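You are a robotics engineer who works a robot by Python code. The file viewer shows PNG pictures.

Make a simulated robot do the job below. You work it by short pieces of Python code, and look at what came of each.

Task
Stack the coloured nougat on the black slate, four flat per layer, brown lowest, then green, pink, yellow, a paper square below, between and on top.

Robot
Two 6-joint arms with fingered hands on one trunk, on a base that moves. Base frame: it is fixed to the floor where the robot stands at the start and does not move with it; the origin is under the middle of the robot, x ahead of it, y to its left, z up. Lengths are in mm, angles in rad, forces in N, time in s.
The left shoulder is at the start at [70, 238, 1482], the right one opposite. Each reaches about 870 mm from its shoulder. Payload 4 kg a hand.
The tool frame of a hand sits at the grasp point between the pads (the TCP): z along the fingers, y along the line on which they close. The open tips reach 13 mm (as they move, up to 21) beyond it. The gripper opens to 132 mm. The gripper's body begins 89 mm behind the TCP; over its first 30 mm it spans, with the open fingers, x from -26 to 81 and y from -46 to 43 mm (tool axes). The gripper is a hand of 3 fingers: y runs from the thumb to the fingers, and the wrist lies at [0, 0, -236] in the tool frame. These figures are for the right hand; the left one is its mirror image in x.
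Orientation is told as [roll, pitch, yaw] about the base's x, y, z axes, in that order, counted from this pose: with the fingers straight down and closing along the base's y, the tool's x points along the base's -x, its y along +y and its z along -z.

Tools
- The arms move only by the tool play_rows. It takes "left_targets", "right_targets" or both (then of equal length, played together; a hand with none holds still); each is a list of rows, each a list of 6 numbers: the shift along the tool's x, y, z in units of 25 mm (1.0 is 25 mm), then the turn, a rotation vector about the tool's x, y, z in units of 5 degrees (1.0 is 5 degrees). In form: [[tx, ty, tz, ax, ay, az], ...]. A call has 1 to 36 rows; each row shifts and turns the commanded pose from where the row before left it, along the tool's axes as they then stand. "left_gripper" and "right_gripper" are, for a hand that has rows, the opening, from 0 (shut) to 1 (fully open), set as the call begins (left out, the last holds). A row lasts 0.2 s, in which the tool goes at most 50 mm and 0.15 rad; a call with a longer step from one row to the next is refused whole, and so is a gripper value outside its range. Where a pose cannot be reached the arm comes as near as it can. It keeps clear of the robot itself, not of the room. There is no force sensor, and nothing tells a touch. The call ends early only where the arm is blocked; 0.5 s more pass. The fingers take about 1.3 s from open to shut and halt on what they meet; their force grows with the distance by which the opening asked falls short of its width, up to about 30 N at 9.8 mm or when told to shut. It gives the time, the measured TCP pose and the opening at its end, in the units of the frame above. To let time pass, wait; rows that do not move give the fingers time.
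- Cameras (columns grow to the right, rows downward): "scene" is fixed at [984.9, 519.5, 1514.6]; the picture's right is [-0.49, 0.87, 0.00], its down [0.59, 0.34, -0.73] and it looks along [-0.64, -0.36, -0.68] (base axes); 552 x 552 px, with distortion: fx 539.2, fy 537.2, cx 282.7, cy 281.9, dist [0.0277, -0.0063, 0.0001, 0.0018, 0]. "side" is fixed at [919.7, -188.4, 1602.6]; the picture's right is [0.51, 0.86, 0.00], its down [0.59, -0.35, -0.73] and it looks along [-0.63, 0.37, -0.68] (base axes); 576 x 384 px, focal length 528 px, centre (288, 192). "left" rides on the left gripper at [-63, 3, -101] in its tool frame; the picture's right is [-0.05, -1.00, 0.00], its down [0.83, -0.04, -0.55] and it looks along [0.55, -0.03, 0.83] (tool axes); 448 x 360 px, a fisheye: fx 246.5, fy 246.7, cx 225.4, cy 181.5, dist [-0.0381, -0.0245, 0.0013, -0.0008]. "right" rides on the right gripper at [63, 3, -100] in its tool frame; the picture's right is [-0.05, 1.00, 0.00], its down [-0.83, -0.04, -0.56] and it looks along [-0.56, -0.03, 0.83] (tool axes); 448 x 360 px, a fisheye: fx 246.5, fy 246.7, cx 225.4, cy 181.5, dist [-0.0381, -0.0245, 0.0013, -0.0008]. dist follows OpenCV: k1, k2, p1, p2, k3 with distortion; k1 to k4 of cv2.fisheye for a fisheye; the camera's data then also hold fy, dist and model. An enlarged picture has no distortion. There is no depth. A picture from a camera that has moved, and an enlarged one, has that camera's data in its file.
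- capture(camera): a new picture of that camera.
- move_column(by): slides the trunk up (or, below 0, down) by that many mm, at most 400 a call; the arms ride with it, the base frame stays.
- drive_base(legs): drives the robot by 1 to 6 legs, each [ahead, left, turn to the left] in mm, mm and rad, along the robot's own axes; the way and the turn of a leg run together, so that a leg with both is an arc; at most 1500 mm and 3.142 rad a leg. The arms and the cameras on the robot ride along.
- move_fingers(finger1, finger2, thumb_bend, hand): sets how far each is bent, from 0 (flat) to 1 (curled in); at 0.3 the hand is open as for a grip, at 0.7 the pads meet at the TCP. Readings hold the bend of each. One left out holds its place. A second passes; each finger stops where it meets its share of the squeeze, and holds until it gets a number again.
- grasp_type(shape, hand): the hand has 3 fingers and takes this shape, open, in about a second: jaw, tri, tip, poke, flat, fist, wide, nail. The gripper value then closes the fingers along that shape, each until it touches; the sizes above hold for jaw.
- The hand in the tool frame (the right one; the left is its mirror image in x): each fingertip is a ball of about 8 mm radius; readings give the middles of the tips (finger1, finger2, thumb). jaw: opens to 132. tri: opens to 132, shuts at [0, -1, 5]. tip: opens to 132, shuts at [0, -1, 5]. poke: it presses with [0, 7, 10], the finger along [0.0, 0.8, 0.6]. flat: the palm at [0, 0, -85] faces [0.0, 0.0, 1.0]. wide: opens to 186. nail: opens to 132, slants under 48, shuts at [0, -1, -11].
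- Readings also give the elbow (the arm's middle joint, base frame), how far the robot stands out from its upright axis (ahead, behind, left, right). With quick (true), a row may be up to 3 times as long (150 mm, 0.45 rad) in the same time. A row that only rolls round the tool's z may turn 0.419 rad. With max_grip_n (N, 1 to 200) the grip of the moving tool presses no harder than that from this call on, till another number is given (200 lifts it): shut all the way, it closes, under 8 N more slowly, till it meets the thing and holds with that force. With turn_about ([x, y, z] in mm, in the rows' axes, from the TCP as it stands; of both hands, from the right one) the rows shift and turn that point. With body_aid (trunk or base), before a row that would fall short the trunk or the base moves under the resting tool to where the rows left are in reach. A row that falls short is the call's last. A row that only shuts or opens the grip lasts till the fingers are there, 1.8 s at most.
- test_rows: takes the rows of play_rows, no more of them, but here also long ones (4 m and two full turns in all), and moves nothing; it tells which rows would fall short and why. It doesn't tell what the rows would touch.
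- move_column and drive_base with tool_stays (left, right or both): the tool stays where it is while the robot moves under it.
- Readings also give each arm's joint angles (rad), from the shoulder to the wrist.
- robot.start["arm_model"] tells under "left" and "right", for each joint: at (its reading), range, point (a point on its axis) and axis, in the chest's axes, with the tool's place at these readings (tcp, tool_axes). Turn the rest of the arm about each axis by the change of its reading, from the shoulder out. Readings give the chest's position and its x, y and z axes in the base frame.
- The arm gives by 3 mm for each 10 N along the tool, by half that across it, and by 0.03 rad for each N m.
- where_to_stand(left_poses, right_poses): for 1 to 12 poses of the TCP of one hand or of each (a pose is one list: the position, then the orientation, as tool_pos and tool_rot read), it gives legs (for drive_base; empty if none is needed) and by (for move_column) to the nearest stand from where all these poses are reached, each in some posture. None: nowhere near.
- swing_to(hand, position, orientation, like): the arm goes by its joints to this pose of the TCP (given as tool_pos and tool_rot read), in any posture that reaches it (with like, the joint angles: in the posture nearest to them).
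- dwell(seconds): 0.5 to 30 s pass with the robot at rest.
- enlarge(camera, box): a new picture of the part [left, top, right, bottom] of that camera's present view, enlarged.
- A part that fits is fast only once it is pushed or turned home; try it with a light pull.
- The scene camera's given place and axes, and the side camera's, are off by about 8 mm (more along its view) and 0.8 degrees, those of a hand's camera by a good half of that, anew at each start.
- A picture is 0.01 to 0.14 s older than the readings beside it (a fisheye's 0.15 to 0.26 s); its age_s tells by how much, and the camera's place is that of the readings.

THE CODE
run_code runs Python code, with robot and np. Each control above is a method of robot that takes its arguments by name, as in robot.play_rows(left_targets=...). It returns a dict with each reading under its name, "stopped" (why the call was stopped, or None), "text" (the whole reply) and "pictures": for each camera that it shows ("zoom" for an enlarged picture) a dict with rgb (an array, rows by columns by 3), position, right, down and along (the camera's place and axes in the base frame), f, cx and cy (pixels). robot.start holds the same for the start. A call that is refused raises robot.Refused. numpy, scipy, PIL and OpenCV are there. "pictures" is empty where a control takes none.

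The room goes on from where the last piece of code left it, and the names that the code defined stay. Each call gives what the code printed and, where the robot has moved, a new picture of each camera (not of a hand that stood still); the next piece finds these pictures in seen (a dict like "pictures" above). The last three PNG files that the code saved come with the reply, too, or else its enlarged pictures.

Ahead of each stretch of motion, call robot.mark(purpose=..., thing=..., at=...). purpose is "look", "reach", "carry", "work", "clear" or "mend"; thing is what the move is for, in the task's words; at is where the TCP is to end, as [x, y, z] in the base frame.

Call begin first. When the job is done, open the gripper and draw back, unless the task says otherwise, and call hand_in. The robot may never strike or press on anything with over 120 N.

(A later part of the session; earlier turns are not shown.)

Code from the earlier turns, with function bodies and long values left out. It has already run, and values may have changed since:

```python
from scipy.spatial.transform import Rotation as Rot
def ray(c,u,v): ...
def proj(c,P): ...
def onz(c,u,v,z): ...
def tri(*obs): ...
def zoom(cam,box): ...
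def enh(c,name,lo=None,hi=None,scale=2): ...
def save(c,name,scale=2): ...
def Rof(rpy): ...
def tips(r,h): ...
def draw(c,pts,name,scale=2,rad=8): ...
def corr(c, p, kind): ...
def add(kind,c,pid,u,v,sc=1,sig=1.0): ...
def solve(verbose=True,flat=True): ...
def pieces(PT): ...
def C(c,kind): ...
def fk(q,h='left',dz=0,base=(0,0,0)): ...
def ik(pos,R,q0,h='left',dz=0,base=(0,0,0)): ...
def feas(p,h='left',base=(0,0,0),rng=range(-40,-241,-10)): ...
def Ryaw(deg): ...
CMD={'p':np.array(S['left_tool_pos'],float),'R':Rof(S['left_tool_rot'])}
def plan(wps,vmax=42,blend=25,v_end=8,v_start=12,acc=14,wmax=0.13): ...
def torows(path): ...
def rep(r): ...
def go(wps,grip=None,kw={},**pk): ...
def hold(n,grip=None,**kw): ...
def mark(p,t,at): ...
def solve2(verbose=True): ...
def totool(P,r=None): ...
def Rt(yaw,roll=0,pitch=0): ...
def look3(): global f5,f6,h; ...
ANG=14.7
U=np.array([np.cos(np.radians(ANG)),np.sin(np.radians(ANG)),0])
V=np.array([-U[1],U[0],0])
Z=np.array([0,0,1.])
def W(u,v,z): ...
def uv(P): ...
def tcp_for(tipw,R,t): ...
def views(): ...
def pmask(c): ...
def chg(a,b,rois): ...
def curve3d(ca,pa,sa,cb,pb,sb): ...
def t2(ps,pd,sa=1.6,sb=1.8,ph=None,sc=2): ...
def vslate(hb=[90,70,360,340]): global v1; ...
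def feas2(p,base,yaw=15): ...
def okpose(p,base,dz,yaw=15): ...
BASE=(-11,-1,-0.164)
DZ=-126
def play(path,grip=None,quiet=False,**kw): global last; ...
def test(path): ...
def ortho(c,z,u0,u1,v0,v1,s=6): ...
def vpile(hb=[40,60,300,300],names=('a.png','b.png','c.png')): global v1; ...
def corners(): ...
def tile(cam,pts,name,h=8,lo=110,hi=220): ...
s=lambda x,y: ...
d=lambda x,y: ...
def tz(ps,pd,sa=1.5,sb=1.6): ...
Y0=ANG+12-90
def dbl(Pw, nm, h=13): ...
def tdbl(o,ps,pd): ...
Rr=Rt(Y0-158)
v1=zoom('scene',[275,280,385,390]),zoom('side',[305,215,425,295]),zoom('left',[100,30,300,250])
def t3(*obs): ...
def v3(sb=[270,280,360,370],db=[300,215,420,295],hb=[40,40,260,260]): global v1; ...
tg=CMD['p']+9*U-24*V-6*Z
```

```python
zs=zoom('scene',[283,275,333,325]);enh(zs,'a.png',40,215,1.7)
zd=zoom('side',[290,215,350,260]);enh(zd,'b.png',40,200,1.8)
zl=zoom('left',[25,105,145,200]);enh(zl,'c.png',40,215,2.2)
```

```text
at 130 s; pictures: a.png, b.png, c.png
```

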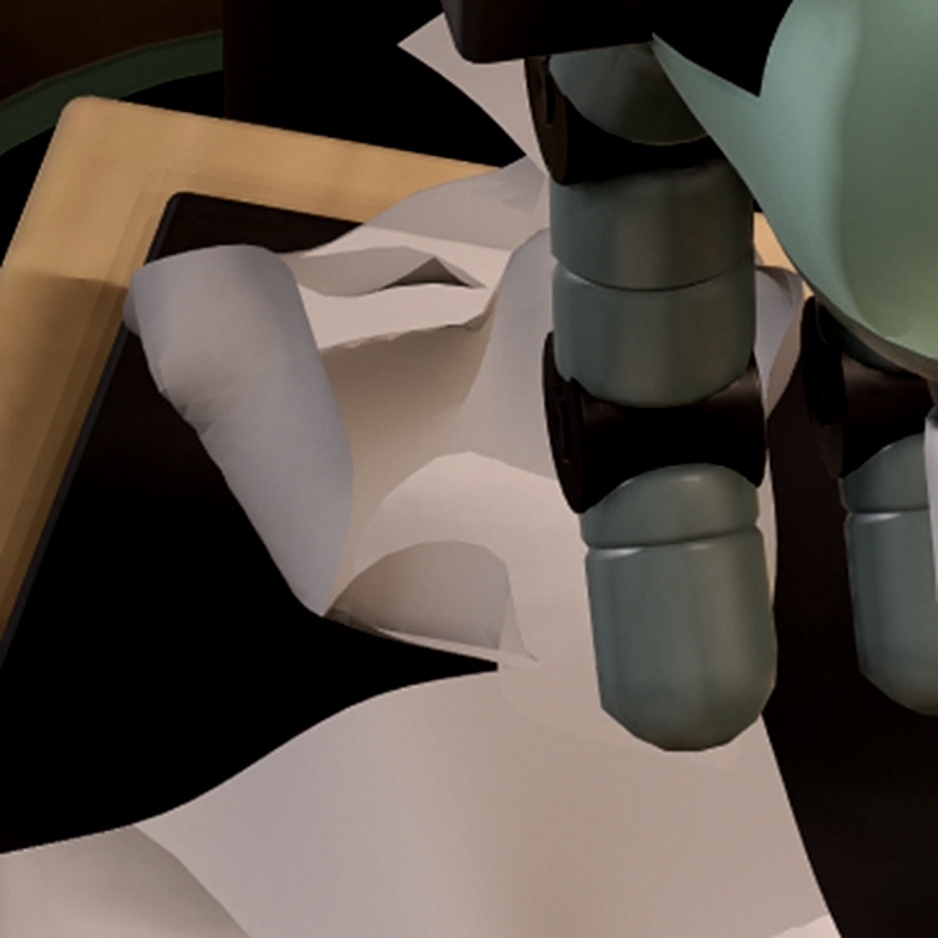

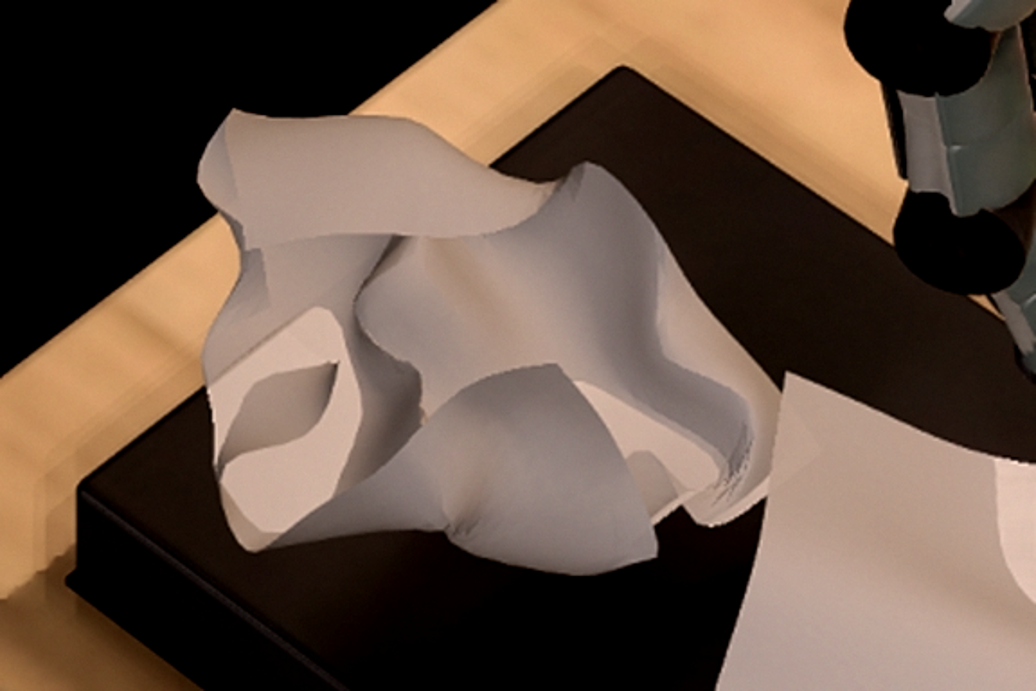

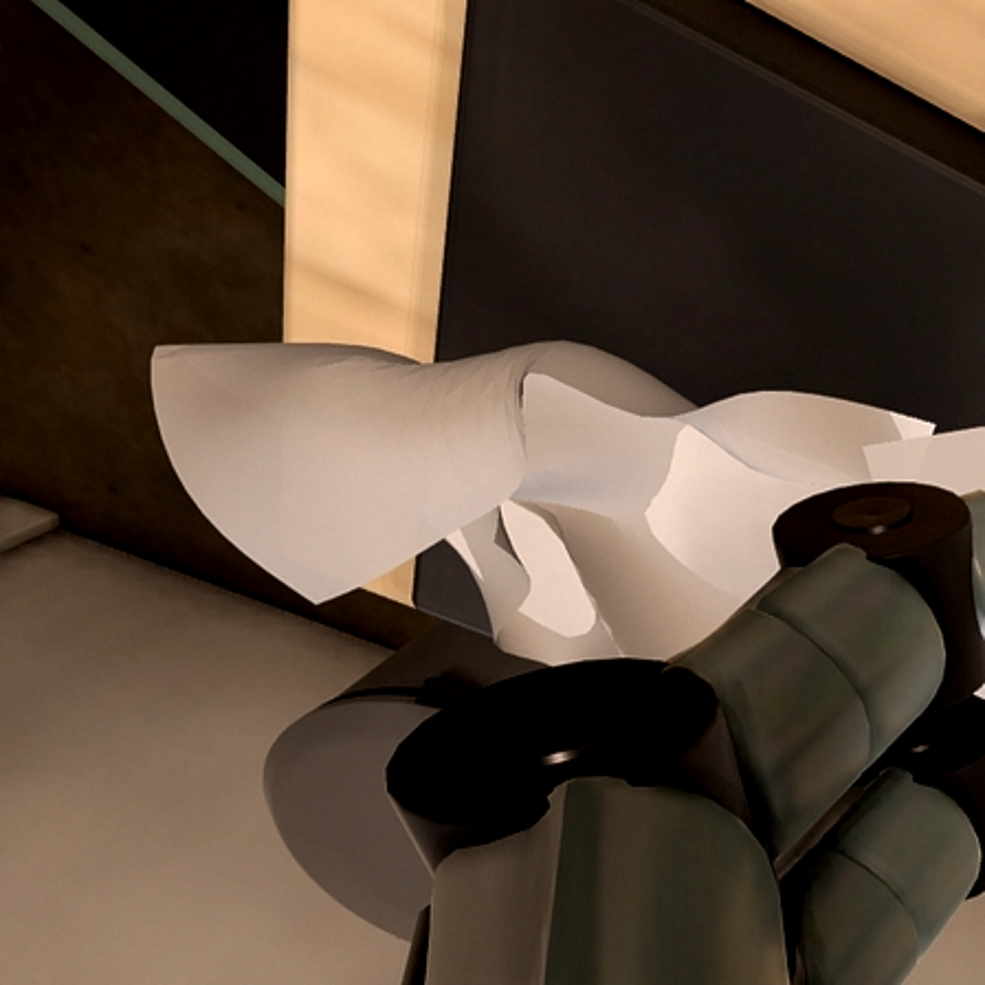

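```python
print('T points')
t3((zs,'scene',(398,45),1.7),(zl,'left',(315,603),2.2));t3((zd,'side',(245,250),1.8),(zl,'left',(315,603),2.2));t3((zd,'side',(233,108),1.8),(zl,'left',(155,347),2.2))
t3((zs,'scene',(275,255),1.7),(zd,'side',(557,364),1.8));t3((zs,'scene',(436,258),1.7),(zd,'side',(336,362),1.8));t3((zs,'scene',(325,615),1.7),(zd,'side',(657,555),1.8));t3((zs,'scene',(130,290),1.7),(zd,'side',(255,550),1.8))
t3((zd,'side',(587,162),1.8),(zl,'left',(530,372),2.2))
print('X1 corners')
t2((172,274),(230,391),1.5,1.6);t2(None,(292,150),1.5,1.6,(345,338),1.9);t2((250,548),(567,457),1.5,1.6)
print('near edge')
curve3d(C(v1[1],'side'),[(574,185),(563,205),(565,235),(578,270),(585,310),(582,370),(575,420)],1.6,C(v1[2],'left'),[(540,324),(570,343),(596,365),(588,390),(606,420),(610,460),(603,505)],1.9)
print('X2 corners');t2((693,510),(647,195),1.5,1.6,(654,264),1.9);t2((528,775),(824,407),1.5,1.6,(766,411),1.9)
print('B corners');t2((64,770),None,1.5,1.6,(640,560),1.9);t2((78,444),(316,548),1.5,1.6);t2((441,772),(759,466),1.5,1.6)
for u in (40,60,80,100,120,140):
    print(u,[okpose(W(u,v,825),BASE,DZ,yaw=-60) for v in (-45,-20,10,40)])
```

```text
T points
[-199.4, -26.2, 850.4] [0.7 0.7]
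[-199.9, -26.4, 849.7] [0.7 0.7]
[-222.6, -4.5, 841.9] [0.8 0.8]
[-149.9, -26.0, 869.1] [0.4 0.4]
[-190.2, -20.3, 832.9] [0.3 0.3]
[-138.4, -18.1, 836.3] [0. 0.]
[-178.3, -48.1, 831.5] [1.6 1.6]
[-181.1, 16.8, 847.1] [0.8 0.8]
X1 corners
[-104.6  -59.6  822. ] [np.float64(0.1), np.float64(0.1)]
[-148.3   18.2  832.3] [np.float64(0.1), np.float64(0.1)]
[-15.9 -13.3 829. ] [np.float64(0.2), np.float64(0.2)]
near edge
(574, 185) [595.7 364.7] [-69.9  57.3 847.2] 0.0
(563, 205) [586.3 356.8] [-71.3  55.4 838.4] 0.0
(565, 235) [589.4 359.4] [-67.   52.4 830.2] 0.0
(578, 270) [603.4 415.6] [-52.4  38.1 838.3] 0.0
(585, 310) [609.9 459.1] [-40.3  24.3 842.1] 0.2
(582, 370) [608.5 444.6] [-34.6  19.7 822.8] 0.0
(575, 420) [603. 415.] [-34.   20.4 798.1] 0.0
X2 corners
[-62.8  90.2 820.2] [np.float64(1.2), np.float64(0.9), np.float64(0.7)]
[ 21.7  64.8 814.4] [np.float64(0.1), np.float64(0.6), np.float64(0.6)]
B corners
[ 40.4 -47.5 805.4] [np.float64(3.6), np.float64(3.6)]
[-58.2 -72.4 801.6] [np.float64(0.2), np.float64(0.2)]
[ 16.9  43.2 801.3] [np.float64(0.3), np.float64(0.3)]
40 [np.True_, np.True_, np.True_, np.True_]
60 [np.True_, np.True_, np.True_, np.True_]
80 [np.True_, np.True_, np.True_, np.True_]
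100 [np.True_, np.True_, np.True_, np.True_]
120 [np.False_, np.True_, np.True_, np.True_]
140 [np.False_, np.False_, np.False_, np.False_]
at 130 s; pictures: none, as the robot has not moved
```

```python
curve3d(C(v1[0],'scene'),[(250,548),(330,535),(400,518),(445,492),(480,463),(500,430),(530,403),(555,393)],1.5,C(v1[1],'side'),[(574,185),(563,205),(565,235),(578,270),(585,310),(582,370),(575,420),(567,457)],1.6)
za=zoom('scene',[305,325,350,370]);enh(za,'a.png',60,215,1.5)
zb=zoom('side',[365,230,410,260]);enh(zb,'b.png',60,210,1.6)
zc=zoom('left',[205,95,295,185]);enh(zc,'c.png',90,225,1.9)
```

```text
(250, 548) [567. 457.] [-15.9 -13.3 829. ] 0.2
(330, 535) [576.8 406.8] [-25.7   4.4 827.5] 0.0
(400, 518) [582.6 358. ] [-35.3  19.9 827.6] 0.1
(445, 492) [584.6 317.2] [-42.5  29.6 832. ] 0.0
(480, 463) [579.9 281.1] [-50.3  36.6 836.2] 0.0
(500, 430) [570.7 250.2] [-57.2  40.  841.9] 0.0
(530, 403) [563.9 218.5] [-64.7  45.8 845.4] 0.0
(555, 393) [566.3 199. ] [-68.3  51.4 846.9] 0.0
at 130 s; pictures: a.png, b.png, c.png
```

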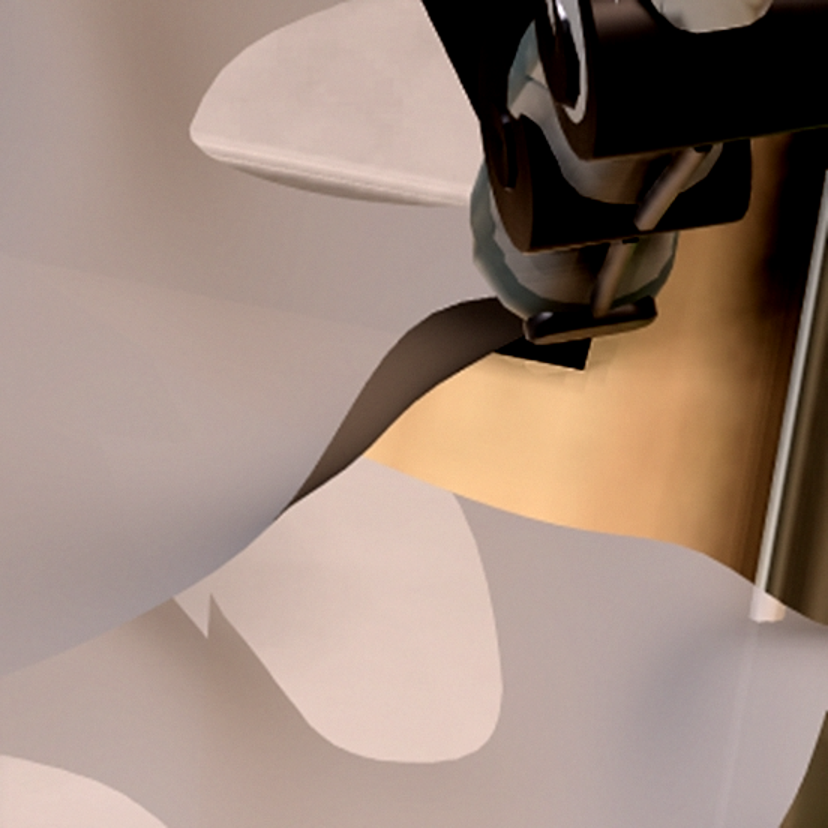

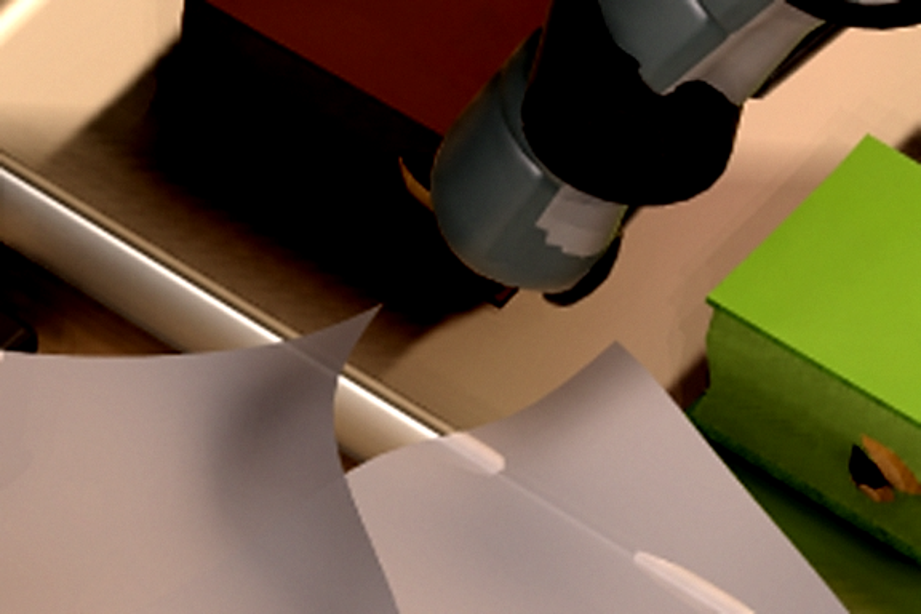

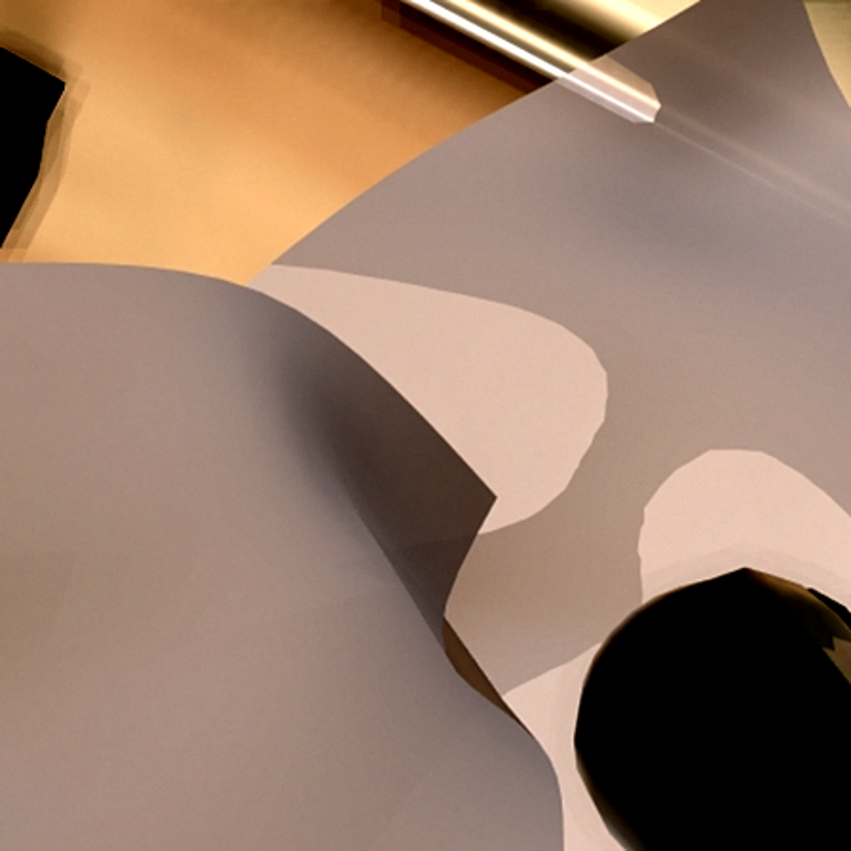

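```python
R1=Rt(Y0-157)
tg=W(-64,46,839.5)
mark('reach','paper square',tg)
r=go([(W(-66,46,862),R1),(tg,R1)],grip=34,vmax=16,v_end=5,blend=10)
print([uv(t) for t in tips(r,'left')])
zc=zoom('left',[150,100,300,250]);save(zc,'a.png',1.6)
r=robot.move_fingers(finger1=.725,finger2=.725,thumb_bend=.725,hand='left');last=r;rep(r)
v3(sb=[245,280,375,410],db=[290,215,440,315],hb=[100,70,300,270]);save(zc,'a.png',1.6)
```

```text
t 130.7 stop None pos [463.3, 287.9, 838.8] err [ 0.4 -0.3 -0.7] roterr [0.001, -0.003, -0.0] w 34.9 tips [[-12.2, 25.9, 5.1], [12.4, 23.8, 4.9], [0.5, -25.3, 3.8]] bend [0.6, 0.6, 0.59] chest 1355.0
[array([-91.9,  40.7, 833.6]), array([-76.1,  21.8, 833.9]), array([-42.7,  59.7, 835.1])]
t 131.6 stop None pos [463.1, 288.1, 839.0] err [ 0.2 -0.1 -0.5] roterr [0.001, -0.003, -0.002] w 1.8 tips [[-12.2, 5.2, 3.3], [11.8, 5.3, 2.1], [0.5, -6.7, 3.3]] bend [0.71, 0.72, 0.71] chest 1355.0
at 132 s; pictures: scene, left, side, b.png, c.png, a.png
```

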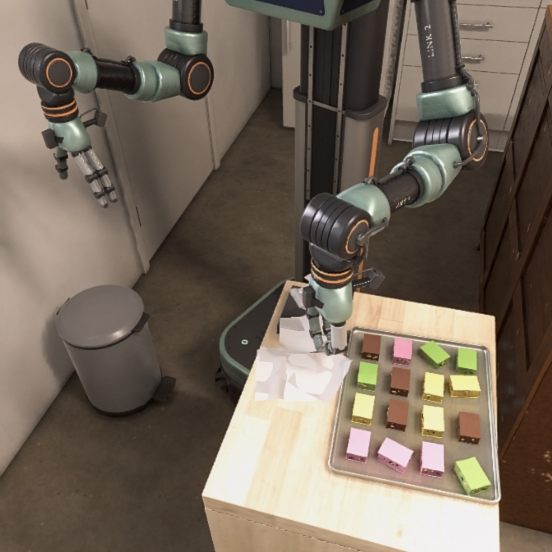

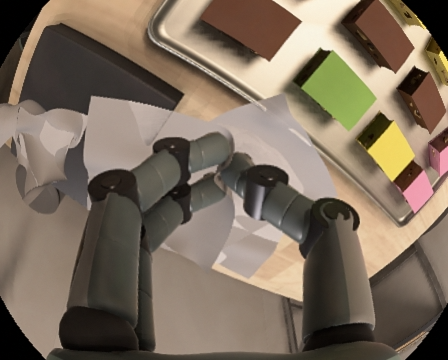

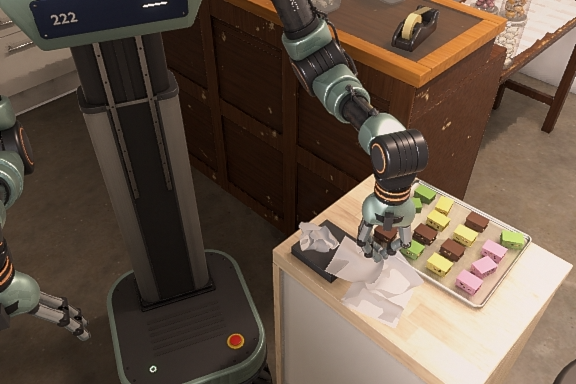

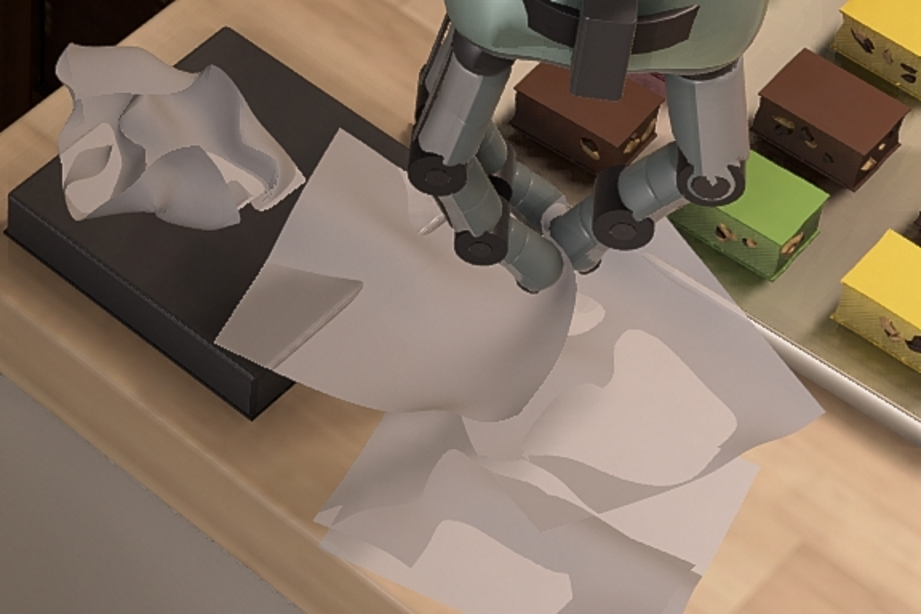

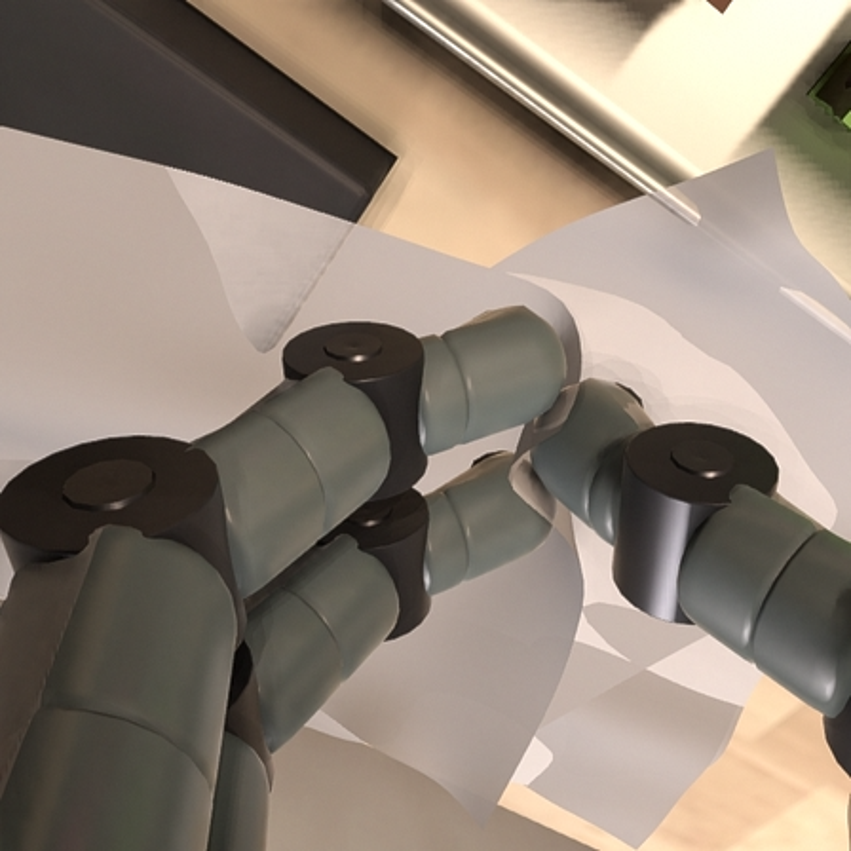

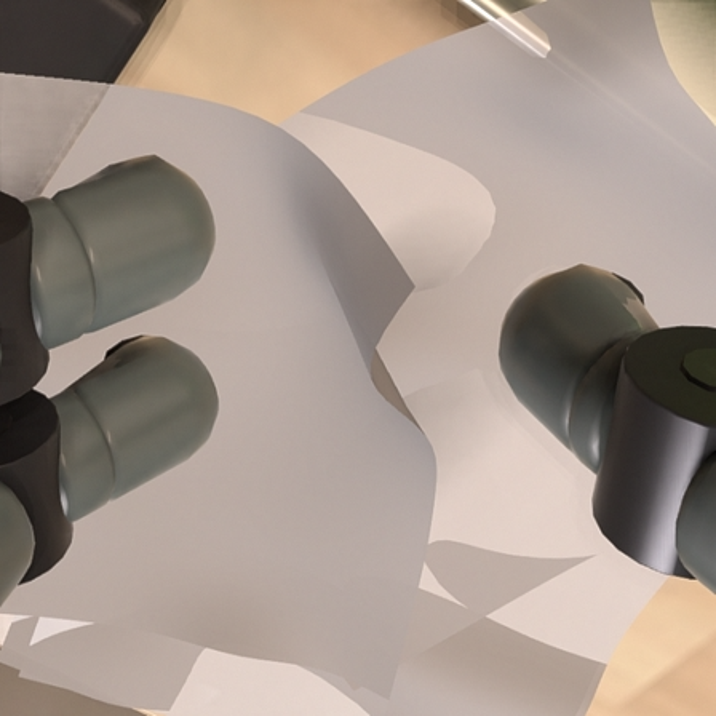

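```python
R2=Rt(Y0-157+52)
tg=W(62,32,892)
path=plan([(W(-58,48,895),R1),(W(0,42,903),Rt(Y0-157+28)),(tg,R2)],vmax=26,blend=25,v_start=6,v_end=5)
print(len(path),test(path))
mark('carry','paper square',tg)
r=play(path)
robot.dwell(seconds=0.5)
v3(sb=[205,340,365,500],db=[350,250,510,360],hb=[20,40,360,320])
```

```text
11 every row is in reach
left fingertips at the last pose, as now bent (base frame): [[577.0, 298.0, 889.0], [601.0, 303.0, 889.0], [586.0, 312.0, 889.0]]
t 134.2 stop None pos [589.0, 306.3, 891.2] err [ 0.6 -0.4 -0.8] roterr [0.001, 0.001, -0.002] w 1.8 tips [[-12.2, 5.2, 3.3], [11.8, 5.3, 2.1], [0.5, -6.7, 3.3]] bend [0.71, 0.72, 0.71] chest 1355.4
at 135 s; pictures: scene, left, side, a.png, b.png, c.png
```

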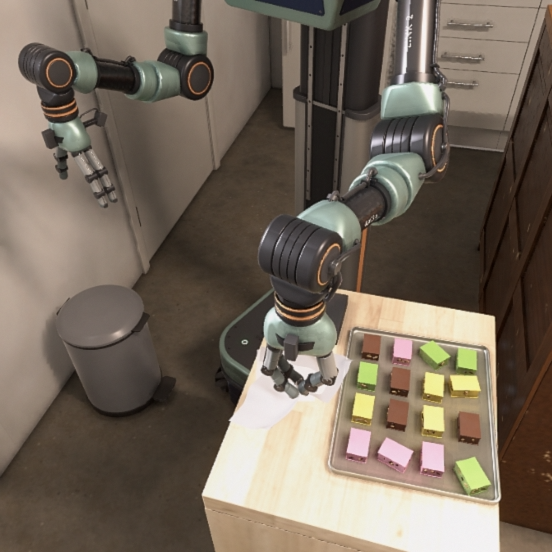

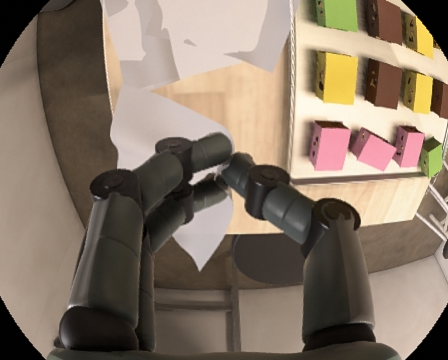

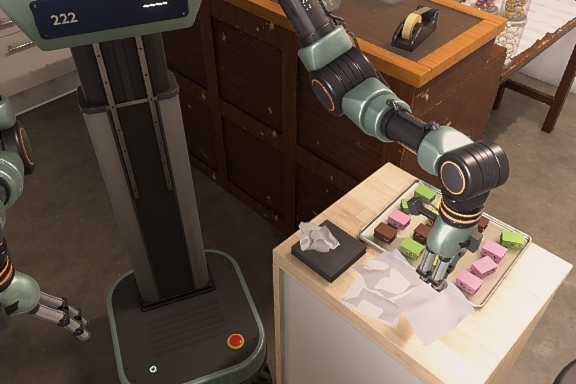

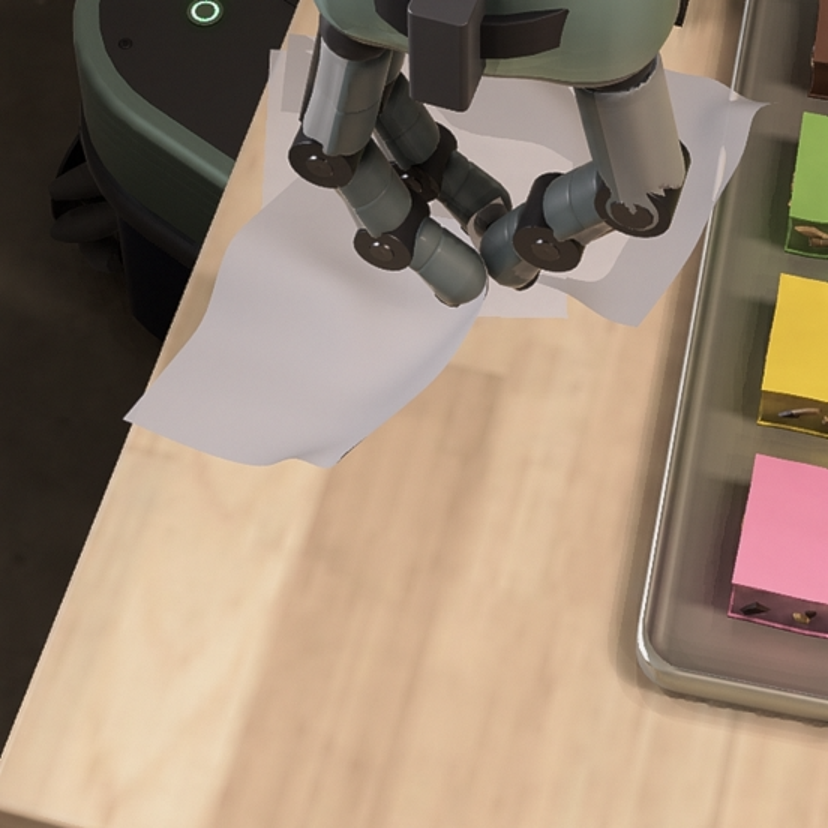

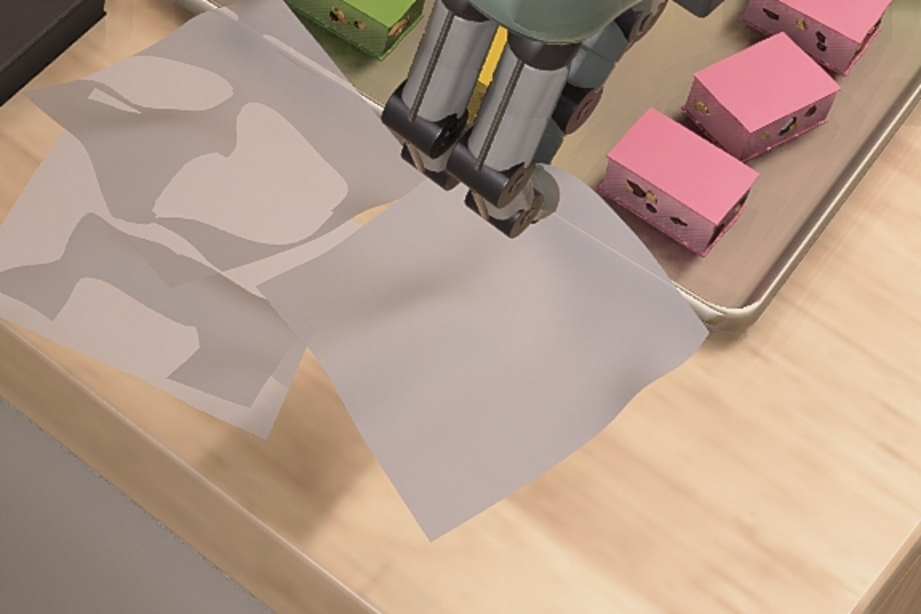

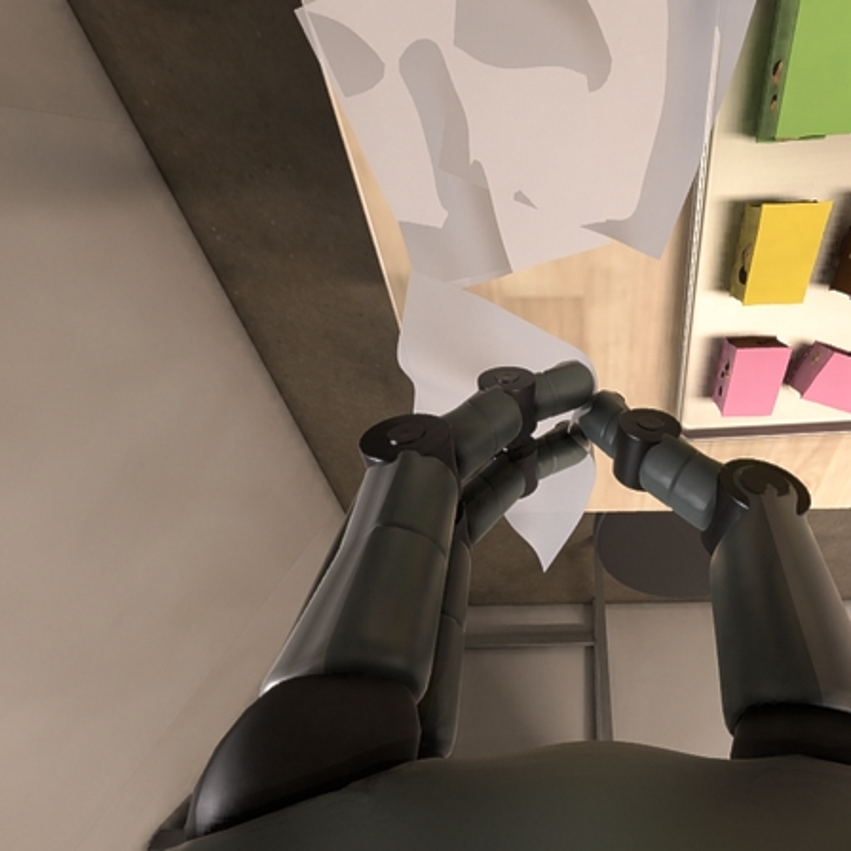

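```python
t2((124,419),(431,542),1.5,1.6);t2(None,(258,288),1.5,1.6,(411,272),1.9);t2((332,467),(709,330),1.5,1.6)
print('table edge',uv(onz(C(v1[0],'scene'),140/1.5,400/1.5,801)),uv(onz(C(v1[0],'scene'),10/1.5,735/1.5,801)),uv(onz(C(v1[0],'scene'),285/1.5,40/1.5,801)))
print('B far right',uv(onz(C(v1[1],'side'),267/1.6,439/1.6,801.5)))
```

```text
[104.  -61.3 837.2] [np.float64(0.1), np.float64(0.1)]
[ 21.1 -33.7 850.1] [np.float64(0.7), np.float64(0.7)]
[136.2  10.9 897.1] [np.float64(2.3), np.float64(2.3)]
table edge [ 75.9 -69.7 801. ] [181.1 -69.  801. ] [-64.1 -69.1 801. ]
B far right [ 40.4 -45.  801.5]
at 135 s; pictures: none, as the robot has not moved
```

```python
R3=Rt(Y0-157+72)
tg=W(68,56,832)
path=plan([(W(67,46,872),Rt(Y0-157+68)),(tg,R3)],vmax=18,blend=15,v_start=6,v_end=5)
print(len(path),test(path))
mark('carry','paper square',tg)
r=play(path)
mark('clear','paper square',W(60,54,880))
hold(2,grip=30,quiet=True)
r=go([(W(68,56,862),R3),(W(40,52,890),Rt(Y0-157+82))],vmax=20,blend=15,v_start=8,v_end=8)
v3(sb=[205,320,385,500],db=[340,240,520,360],hb=[20,0,360,320])
```

```text
6 every row is in reach
left fingertips at the last pose, as now bent (base frame): [[580.0, 320.0, 829.0], [601.0, 332.0, 829.0], [584.0, 336.0, 829.0]]
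t 136.6 stop None pos [588.9, 328.5, 832.9] err [ 0.8 -2.9  0.9] roterr [0.002, -0.001, -0.005] w 1.8 tips [[-12.2, 5.2, 3.3], [11.8, 5.3, 2.1], [0.5, -6.7, 3.3]] bend [0.71, 0.72, 0.71] chest 1355.4
t 138.9 stop None pos [563.2, 318.7, 889.3] err [ 1.2 -1.7 -0.7] roterr [0.001, -0.002, -0.0] w 30.7 tips [[-12.5, 23.7, 5.8], [11.5, 23.3, 5.7], [0.2, -24.8, 3.7]] bend [0.61, 0.61, 0.6] chest 1355.4
at 139 s; pictures: scene, left, side, a.png, b.png, c.png
```

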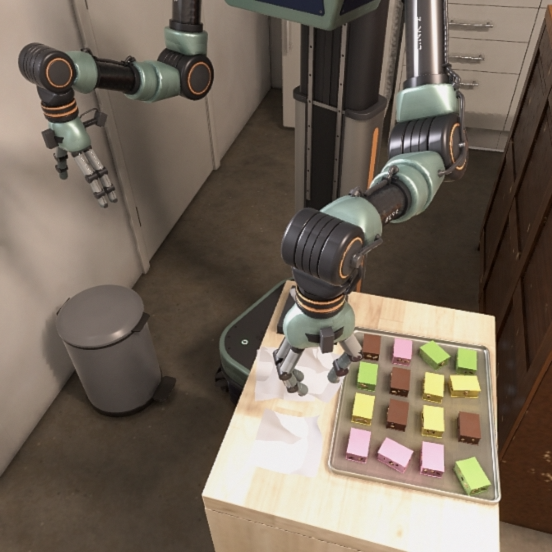

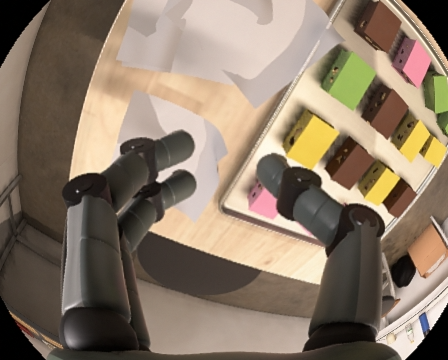

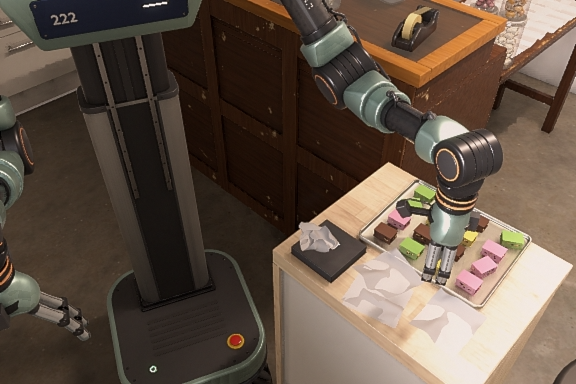

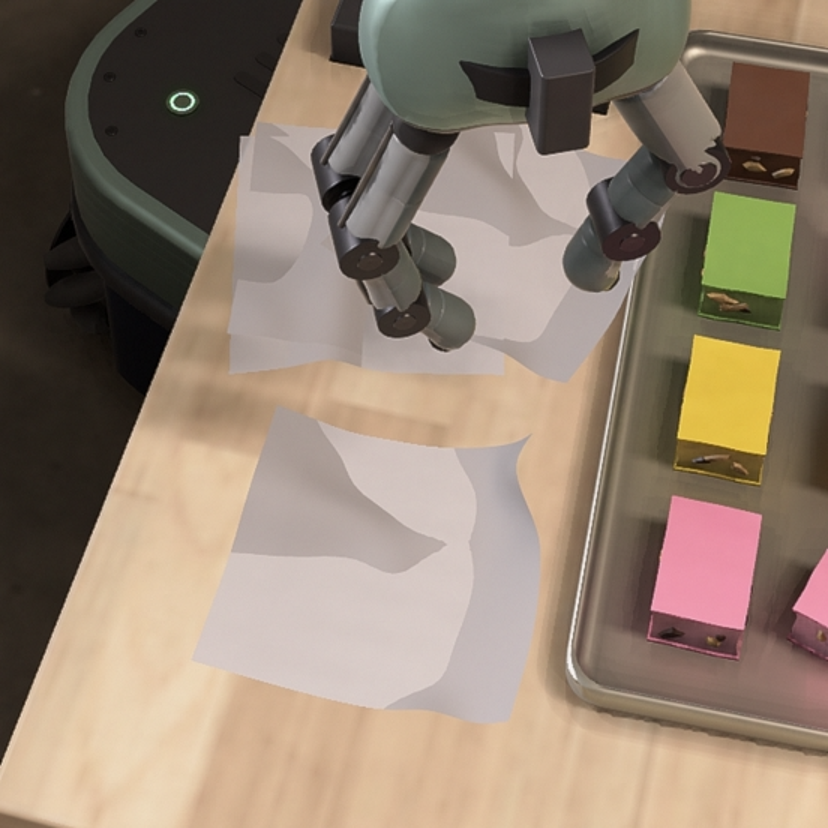

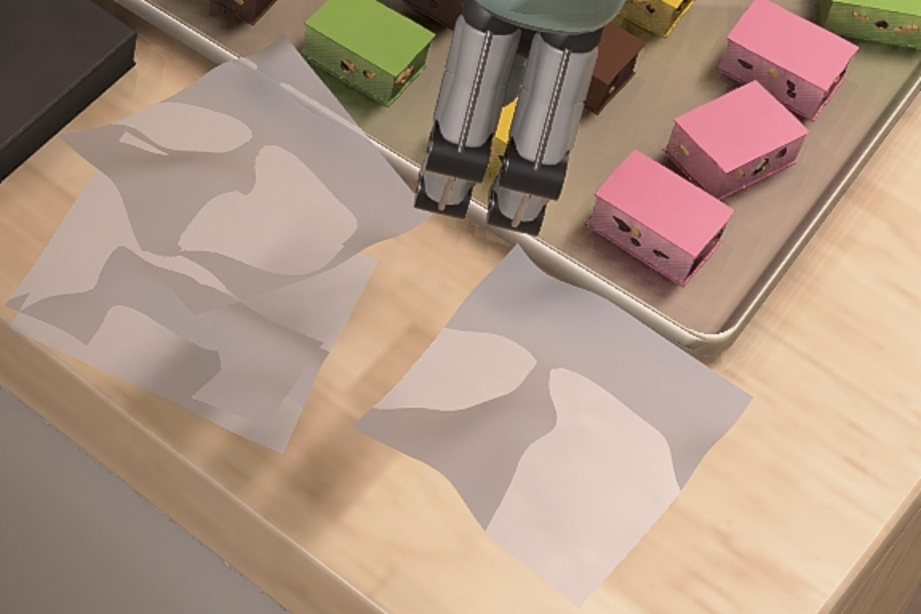

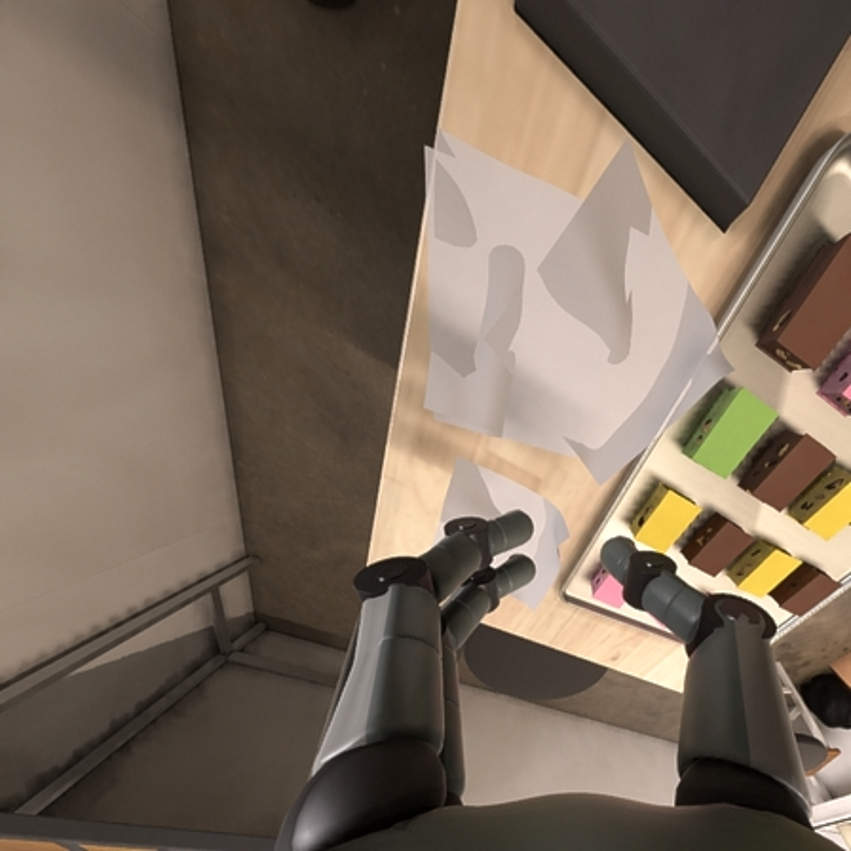

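```python
def Rdir(d,roll=0,pitch=0): return Rt(d+ANG-90,roll,pitch)   # d: direction of the fingers' side in table axes
print(Y0-75-ANG+90)
R4=Rdir(-105)
tg=W(-112,30,895)
path=plan([(W(-30,45,897),Rdir(-85)),(tg,R4)],vmax=32,blend=25,v_start=8,v_end=6)
print(len(path),test(path))
mark('reach','paper square',tg)
r=play(path)
zl=zoom('left',[110,0,290,150]);enh(zl,'c.png',30,215,2.2)
zs=zoom('scene',[278,268,338,328]);enh(zs,'a.png',40,215,1.7)
zd=zoom('side',[290,215,350,260]);enh(zd,'b.png',40,200,1.8)
```

```text
-63.0
8 every row is in reach
left fingertips at the last pose, as now bent (base frame): [[408.0, 237.0, 890.0], [432.0, 236.0, 890.0], [420.0, 283.0, 891.0]]
t 141.0 stop None pos [420.9, 260.1, 894.9] err [ 0.3 -0.5 -0.1] roterr [0.003, -0.003, -0.0] w 30.7 tips [[-12.5, 23.7, 5.8], [11.5, 23.3, 5.7], [0.2, -24.8, 3.7]] bend [0.61, 0.61, 0.6] chest 1355.8
at 141 s; pictures: scene, left, side, c.png, a.png, b.png
```

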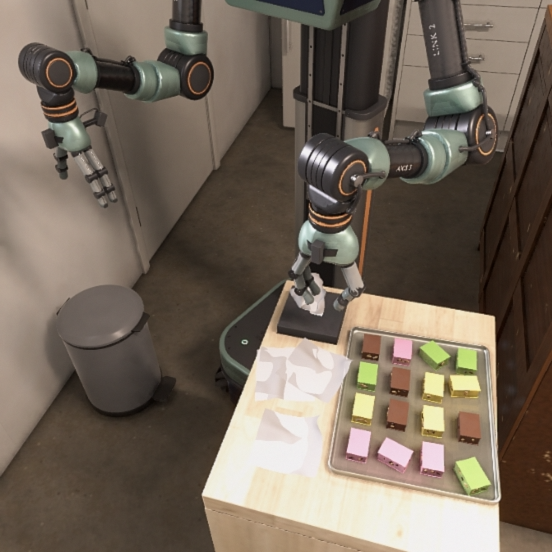

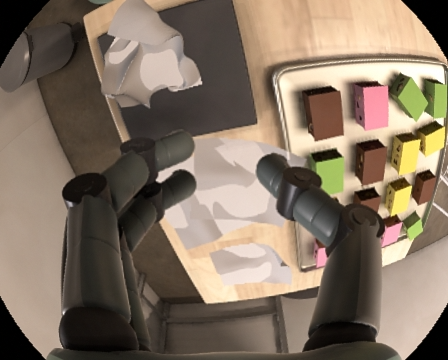

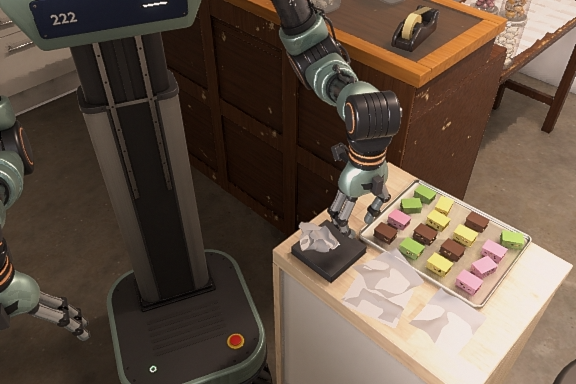

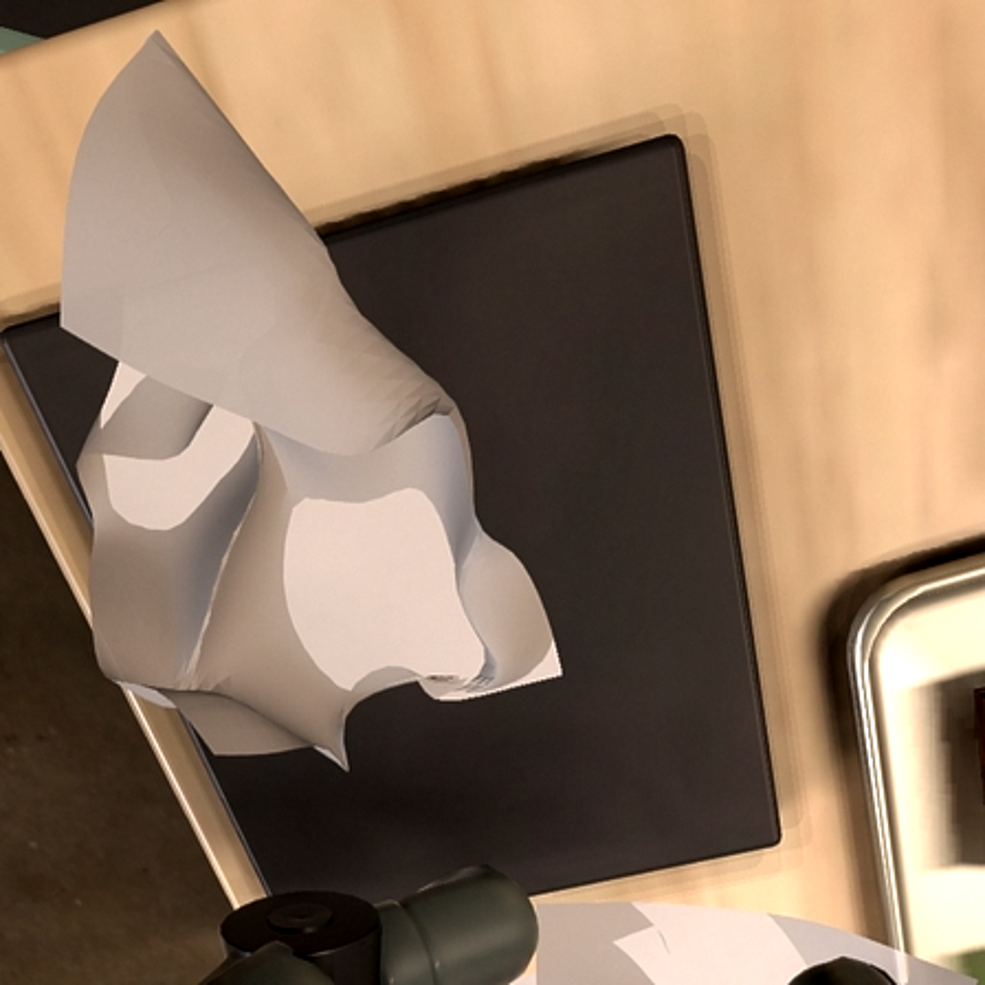

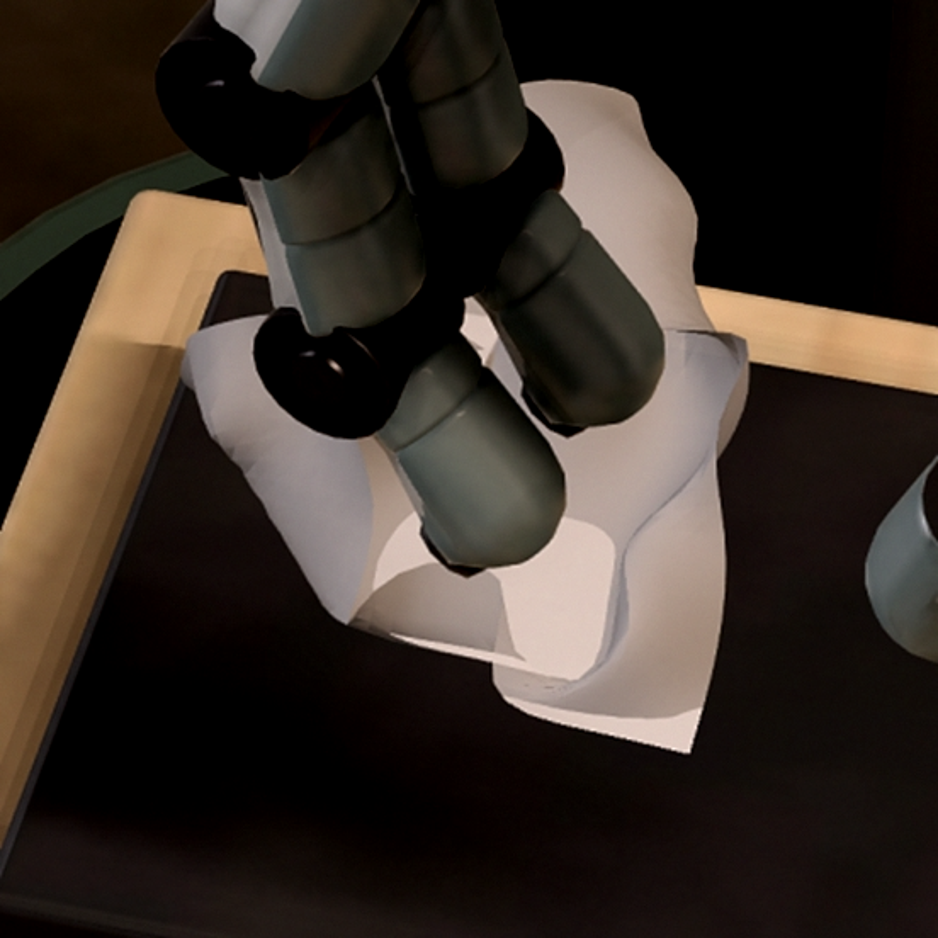

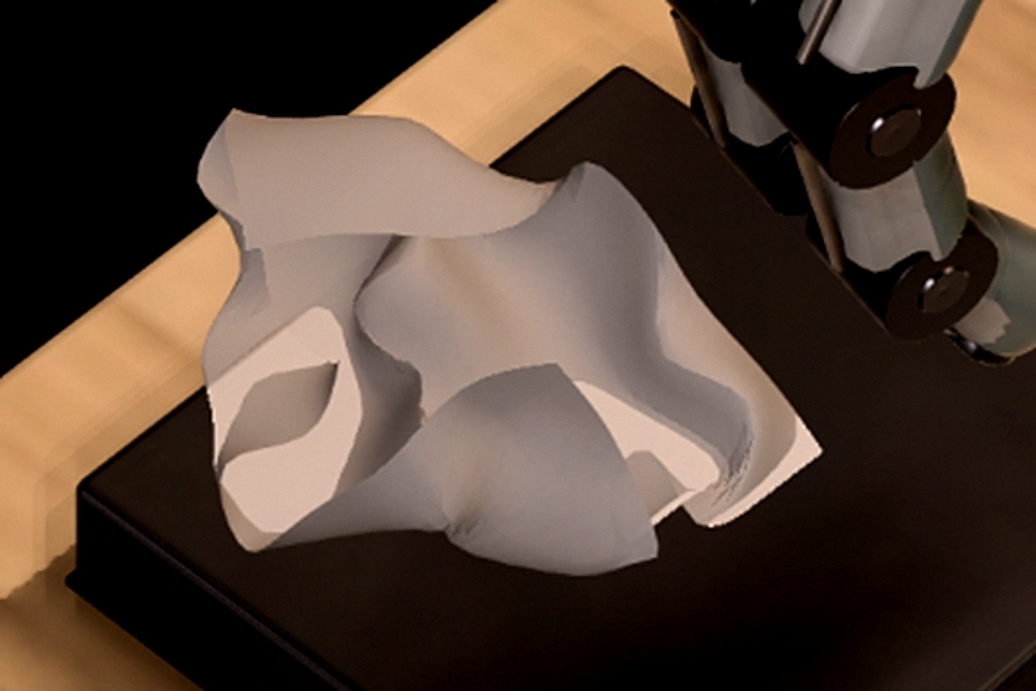

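```python
def rpy(R):
    R0=np.diag([-1.,1,-1]); return Rot.from_matrix(R@R0.T).as_euler('xyz').tolist()
print(rpy(CMD['R']),last['left_tool_rot'])
def lean(R,d,a):
    # lean the wrist toward table direction d by a degrees
    dv=np.cos(np.radians(d))*U+np.sin(np.radians(d))*V
    return Rot.from_rotvec(np.cross(Z,dv)*np.radians(a)).as_matrix()@R
for a in (0,15,25,35,45):
    L=[list(W(*p))+rpy(lean(Rdir(-90),90,a)) for p in ((-115,40,835),(-195,45,835),(-195,-10,860))]
    Rg=[list(W(*p))+rpy(lean(Rdir(90),-90,a)) for p in ((-140,-15,865),(-110,-45,835),(-195,-40,835))]
    w=robot.where_to_stand(left_poses=L,right_poses=Rg);print(a,w['text'])
```

```text
[0.0, 0.0, 3.1363566658338105] [-0.003, 0.003, 3.136]
0 legs: None
by: None
15 legs: None
by: None
25 legs: None
by: None
35 legs: None
by: None
45 legs: [[-150.0, 0.0, 0.0], [0.0, 0.0, 0.524]]
by: -200.0
at 141 s; pictures: scene, side
```

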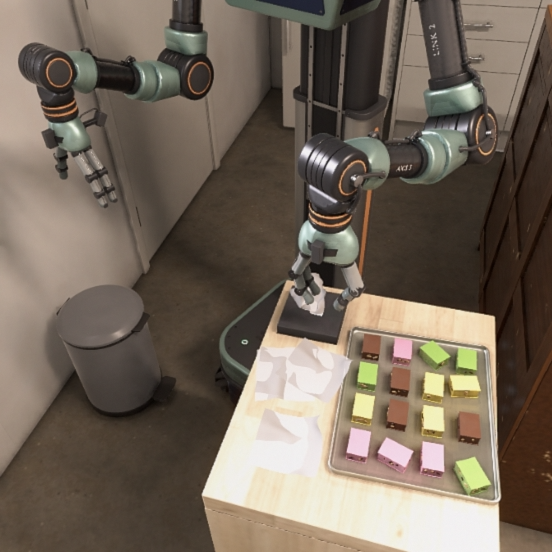

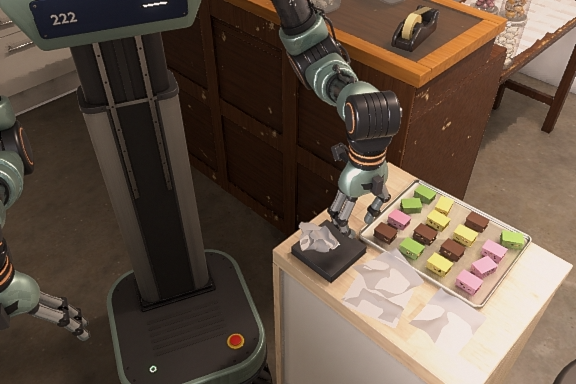

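```python
zl1=zoom('left',[100,35,150,85]);enh(zl1,'a.png',70,215,2)
zl2=zoom('left',[160,55,210,105]);enh(zl2,'b.png',70,215,2)
zd1=zoom('side',[297,226,327,246]);enh(zd1,'c.png',60,200,1.7)
```

```text
at 141 s; pictures: a.png, b.png, c.png
```

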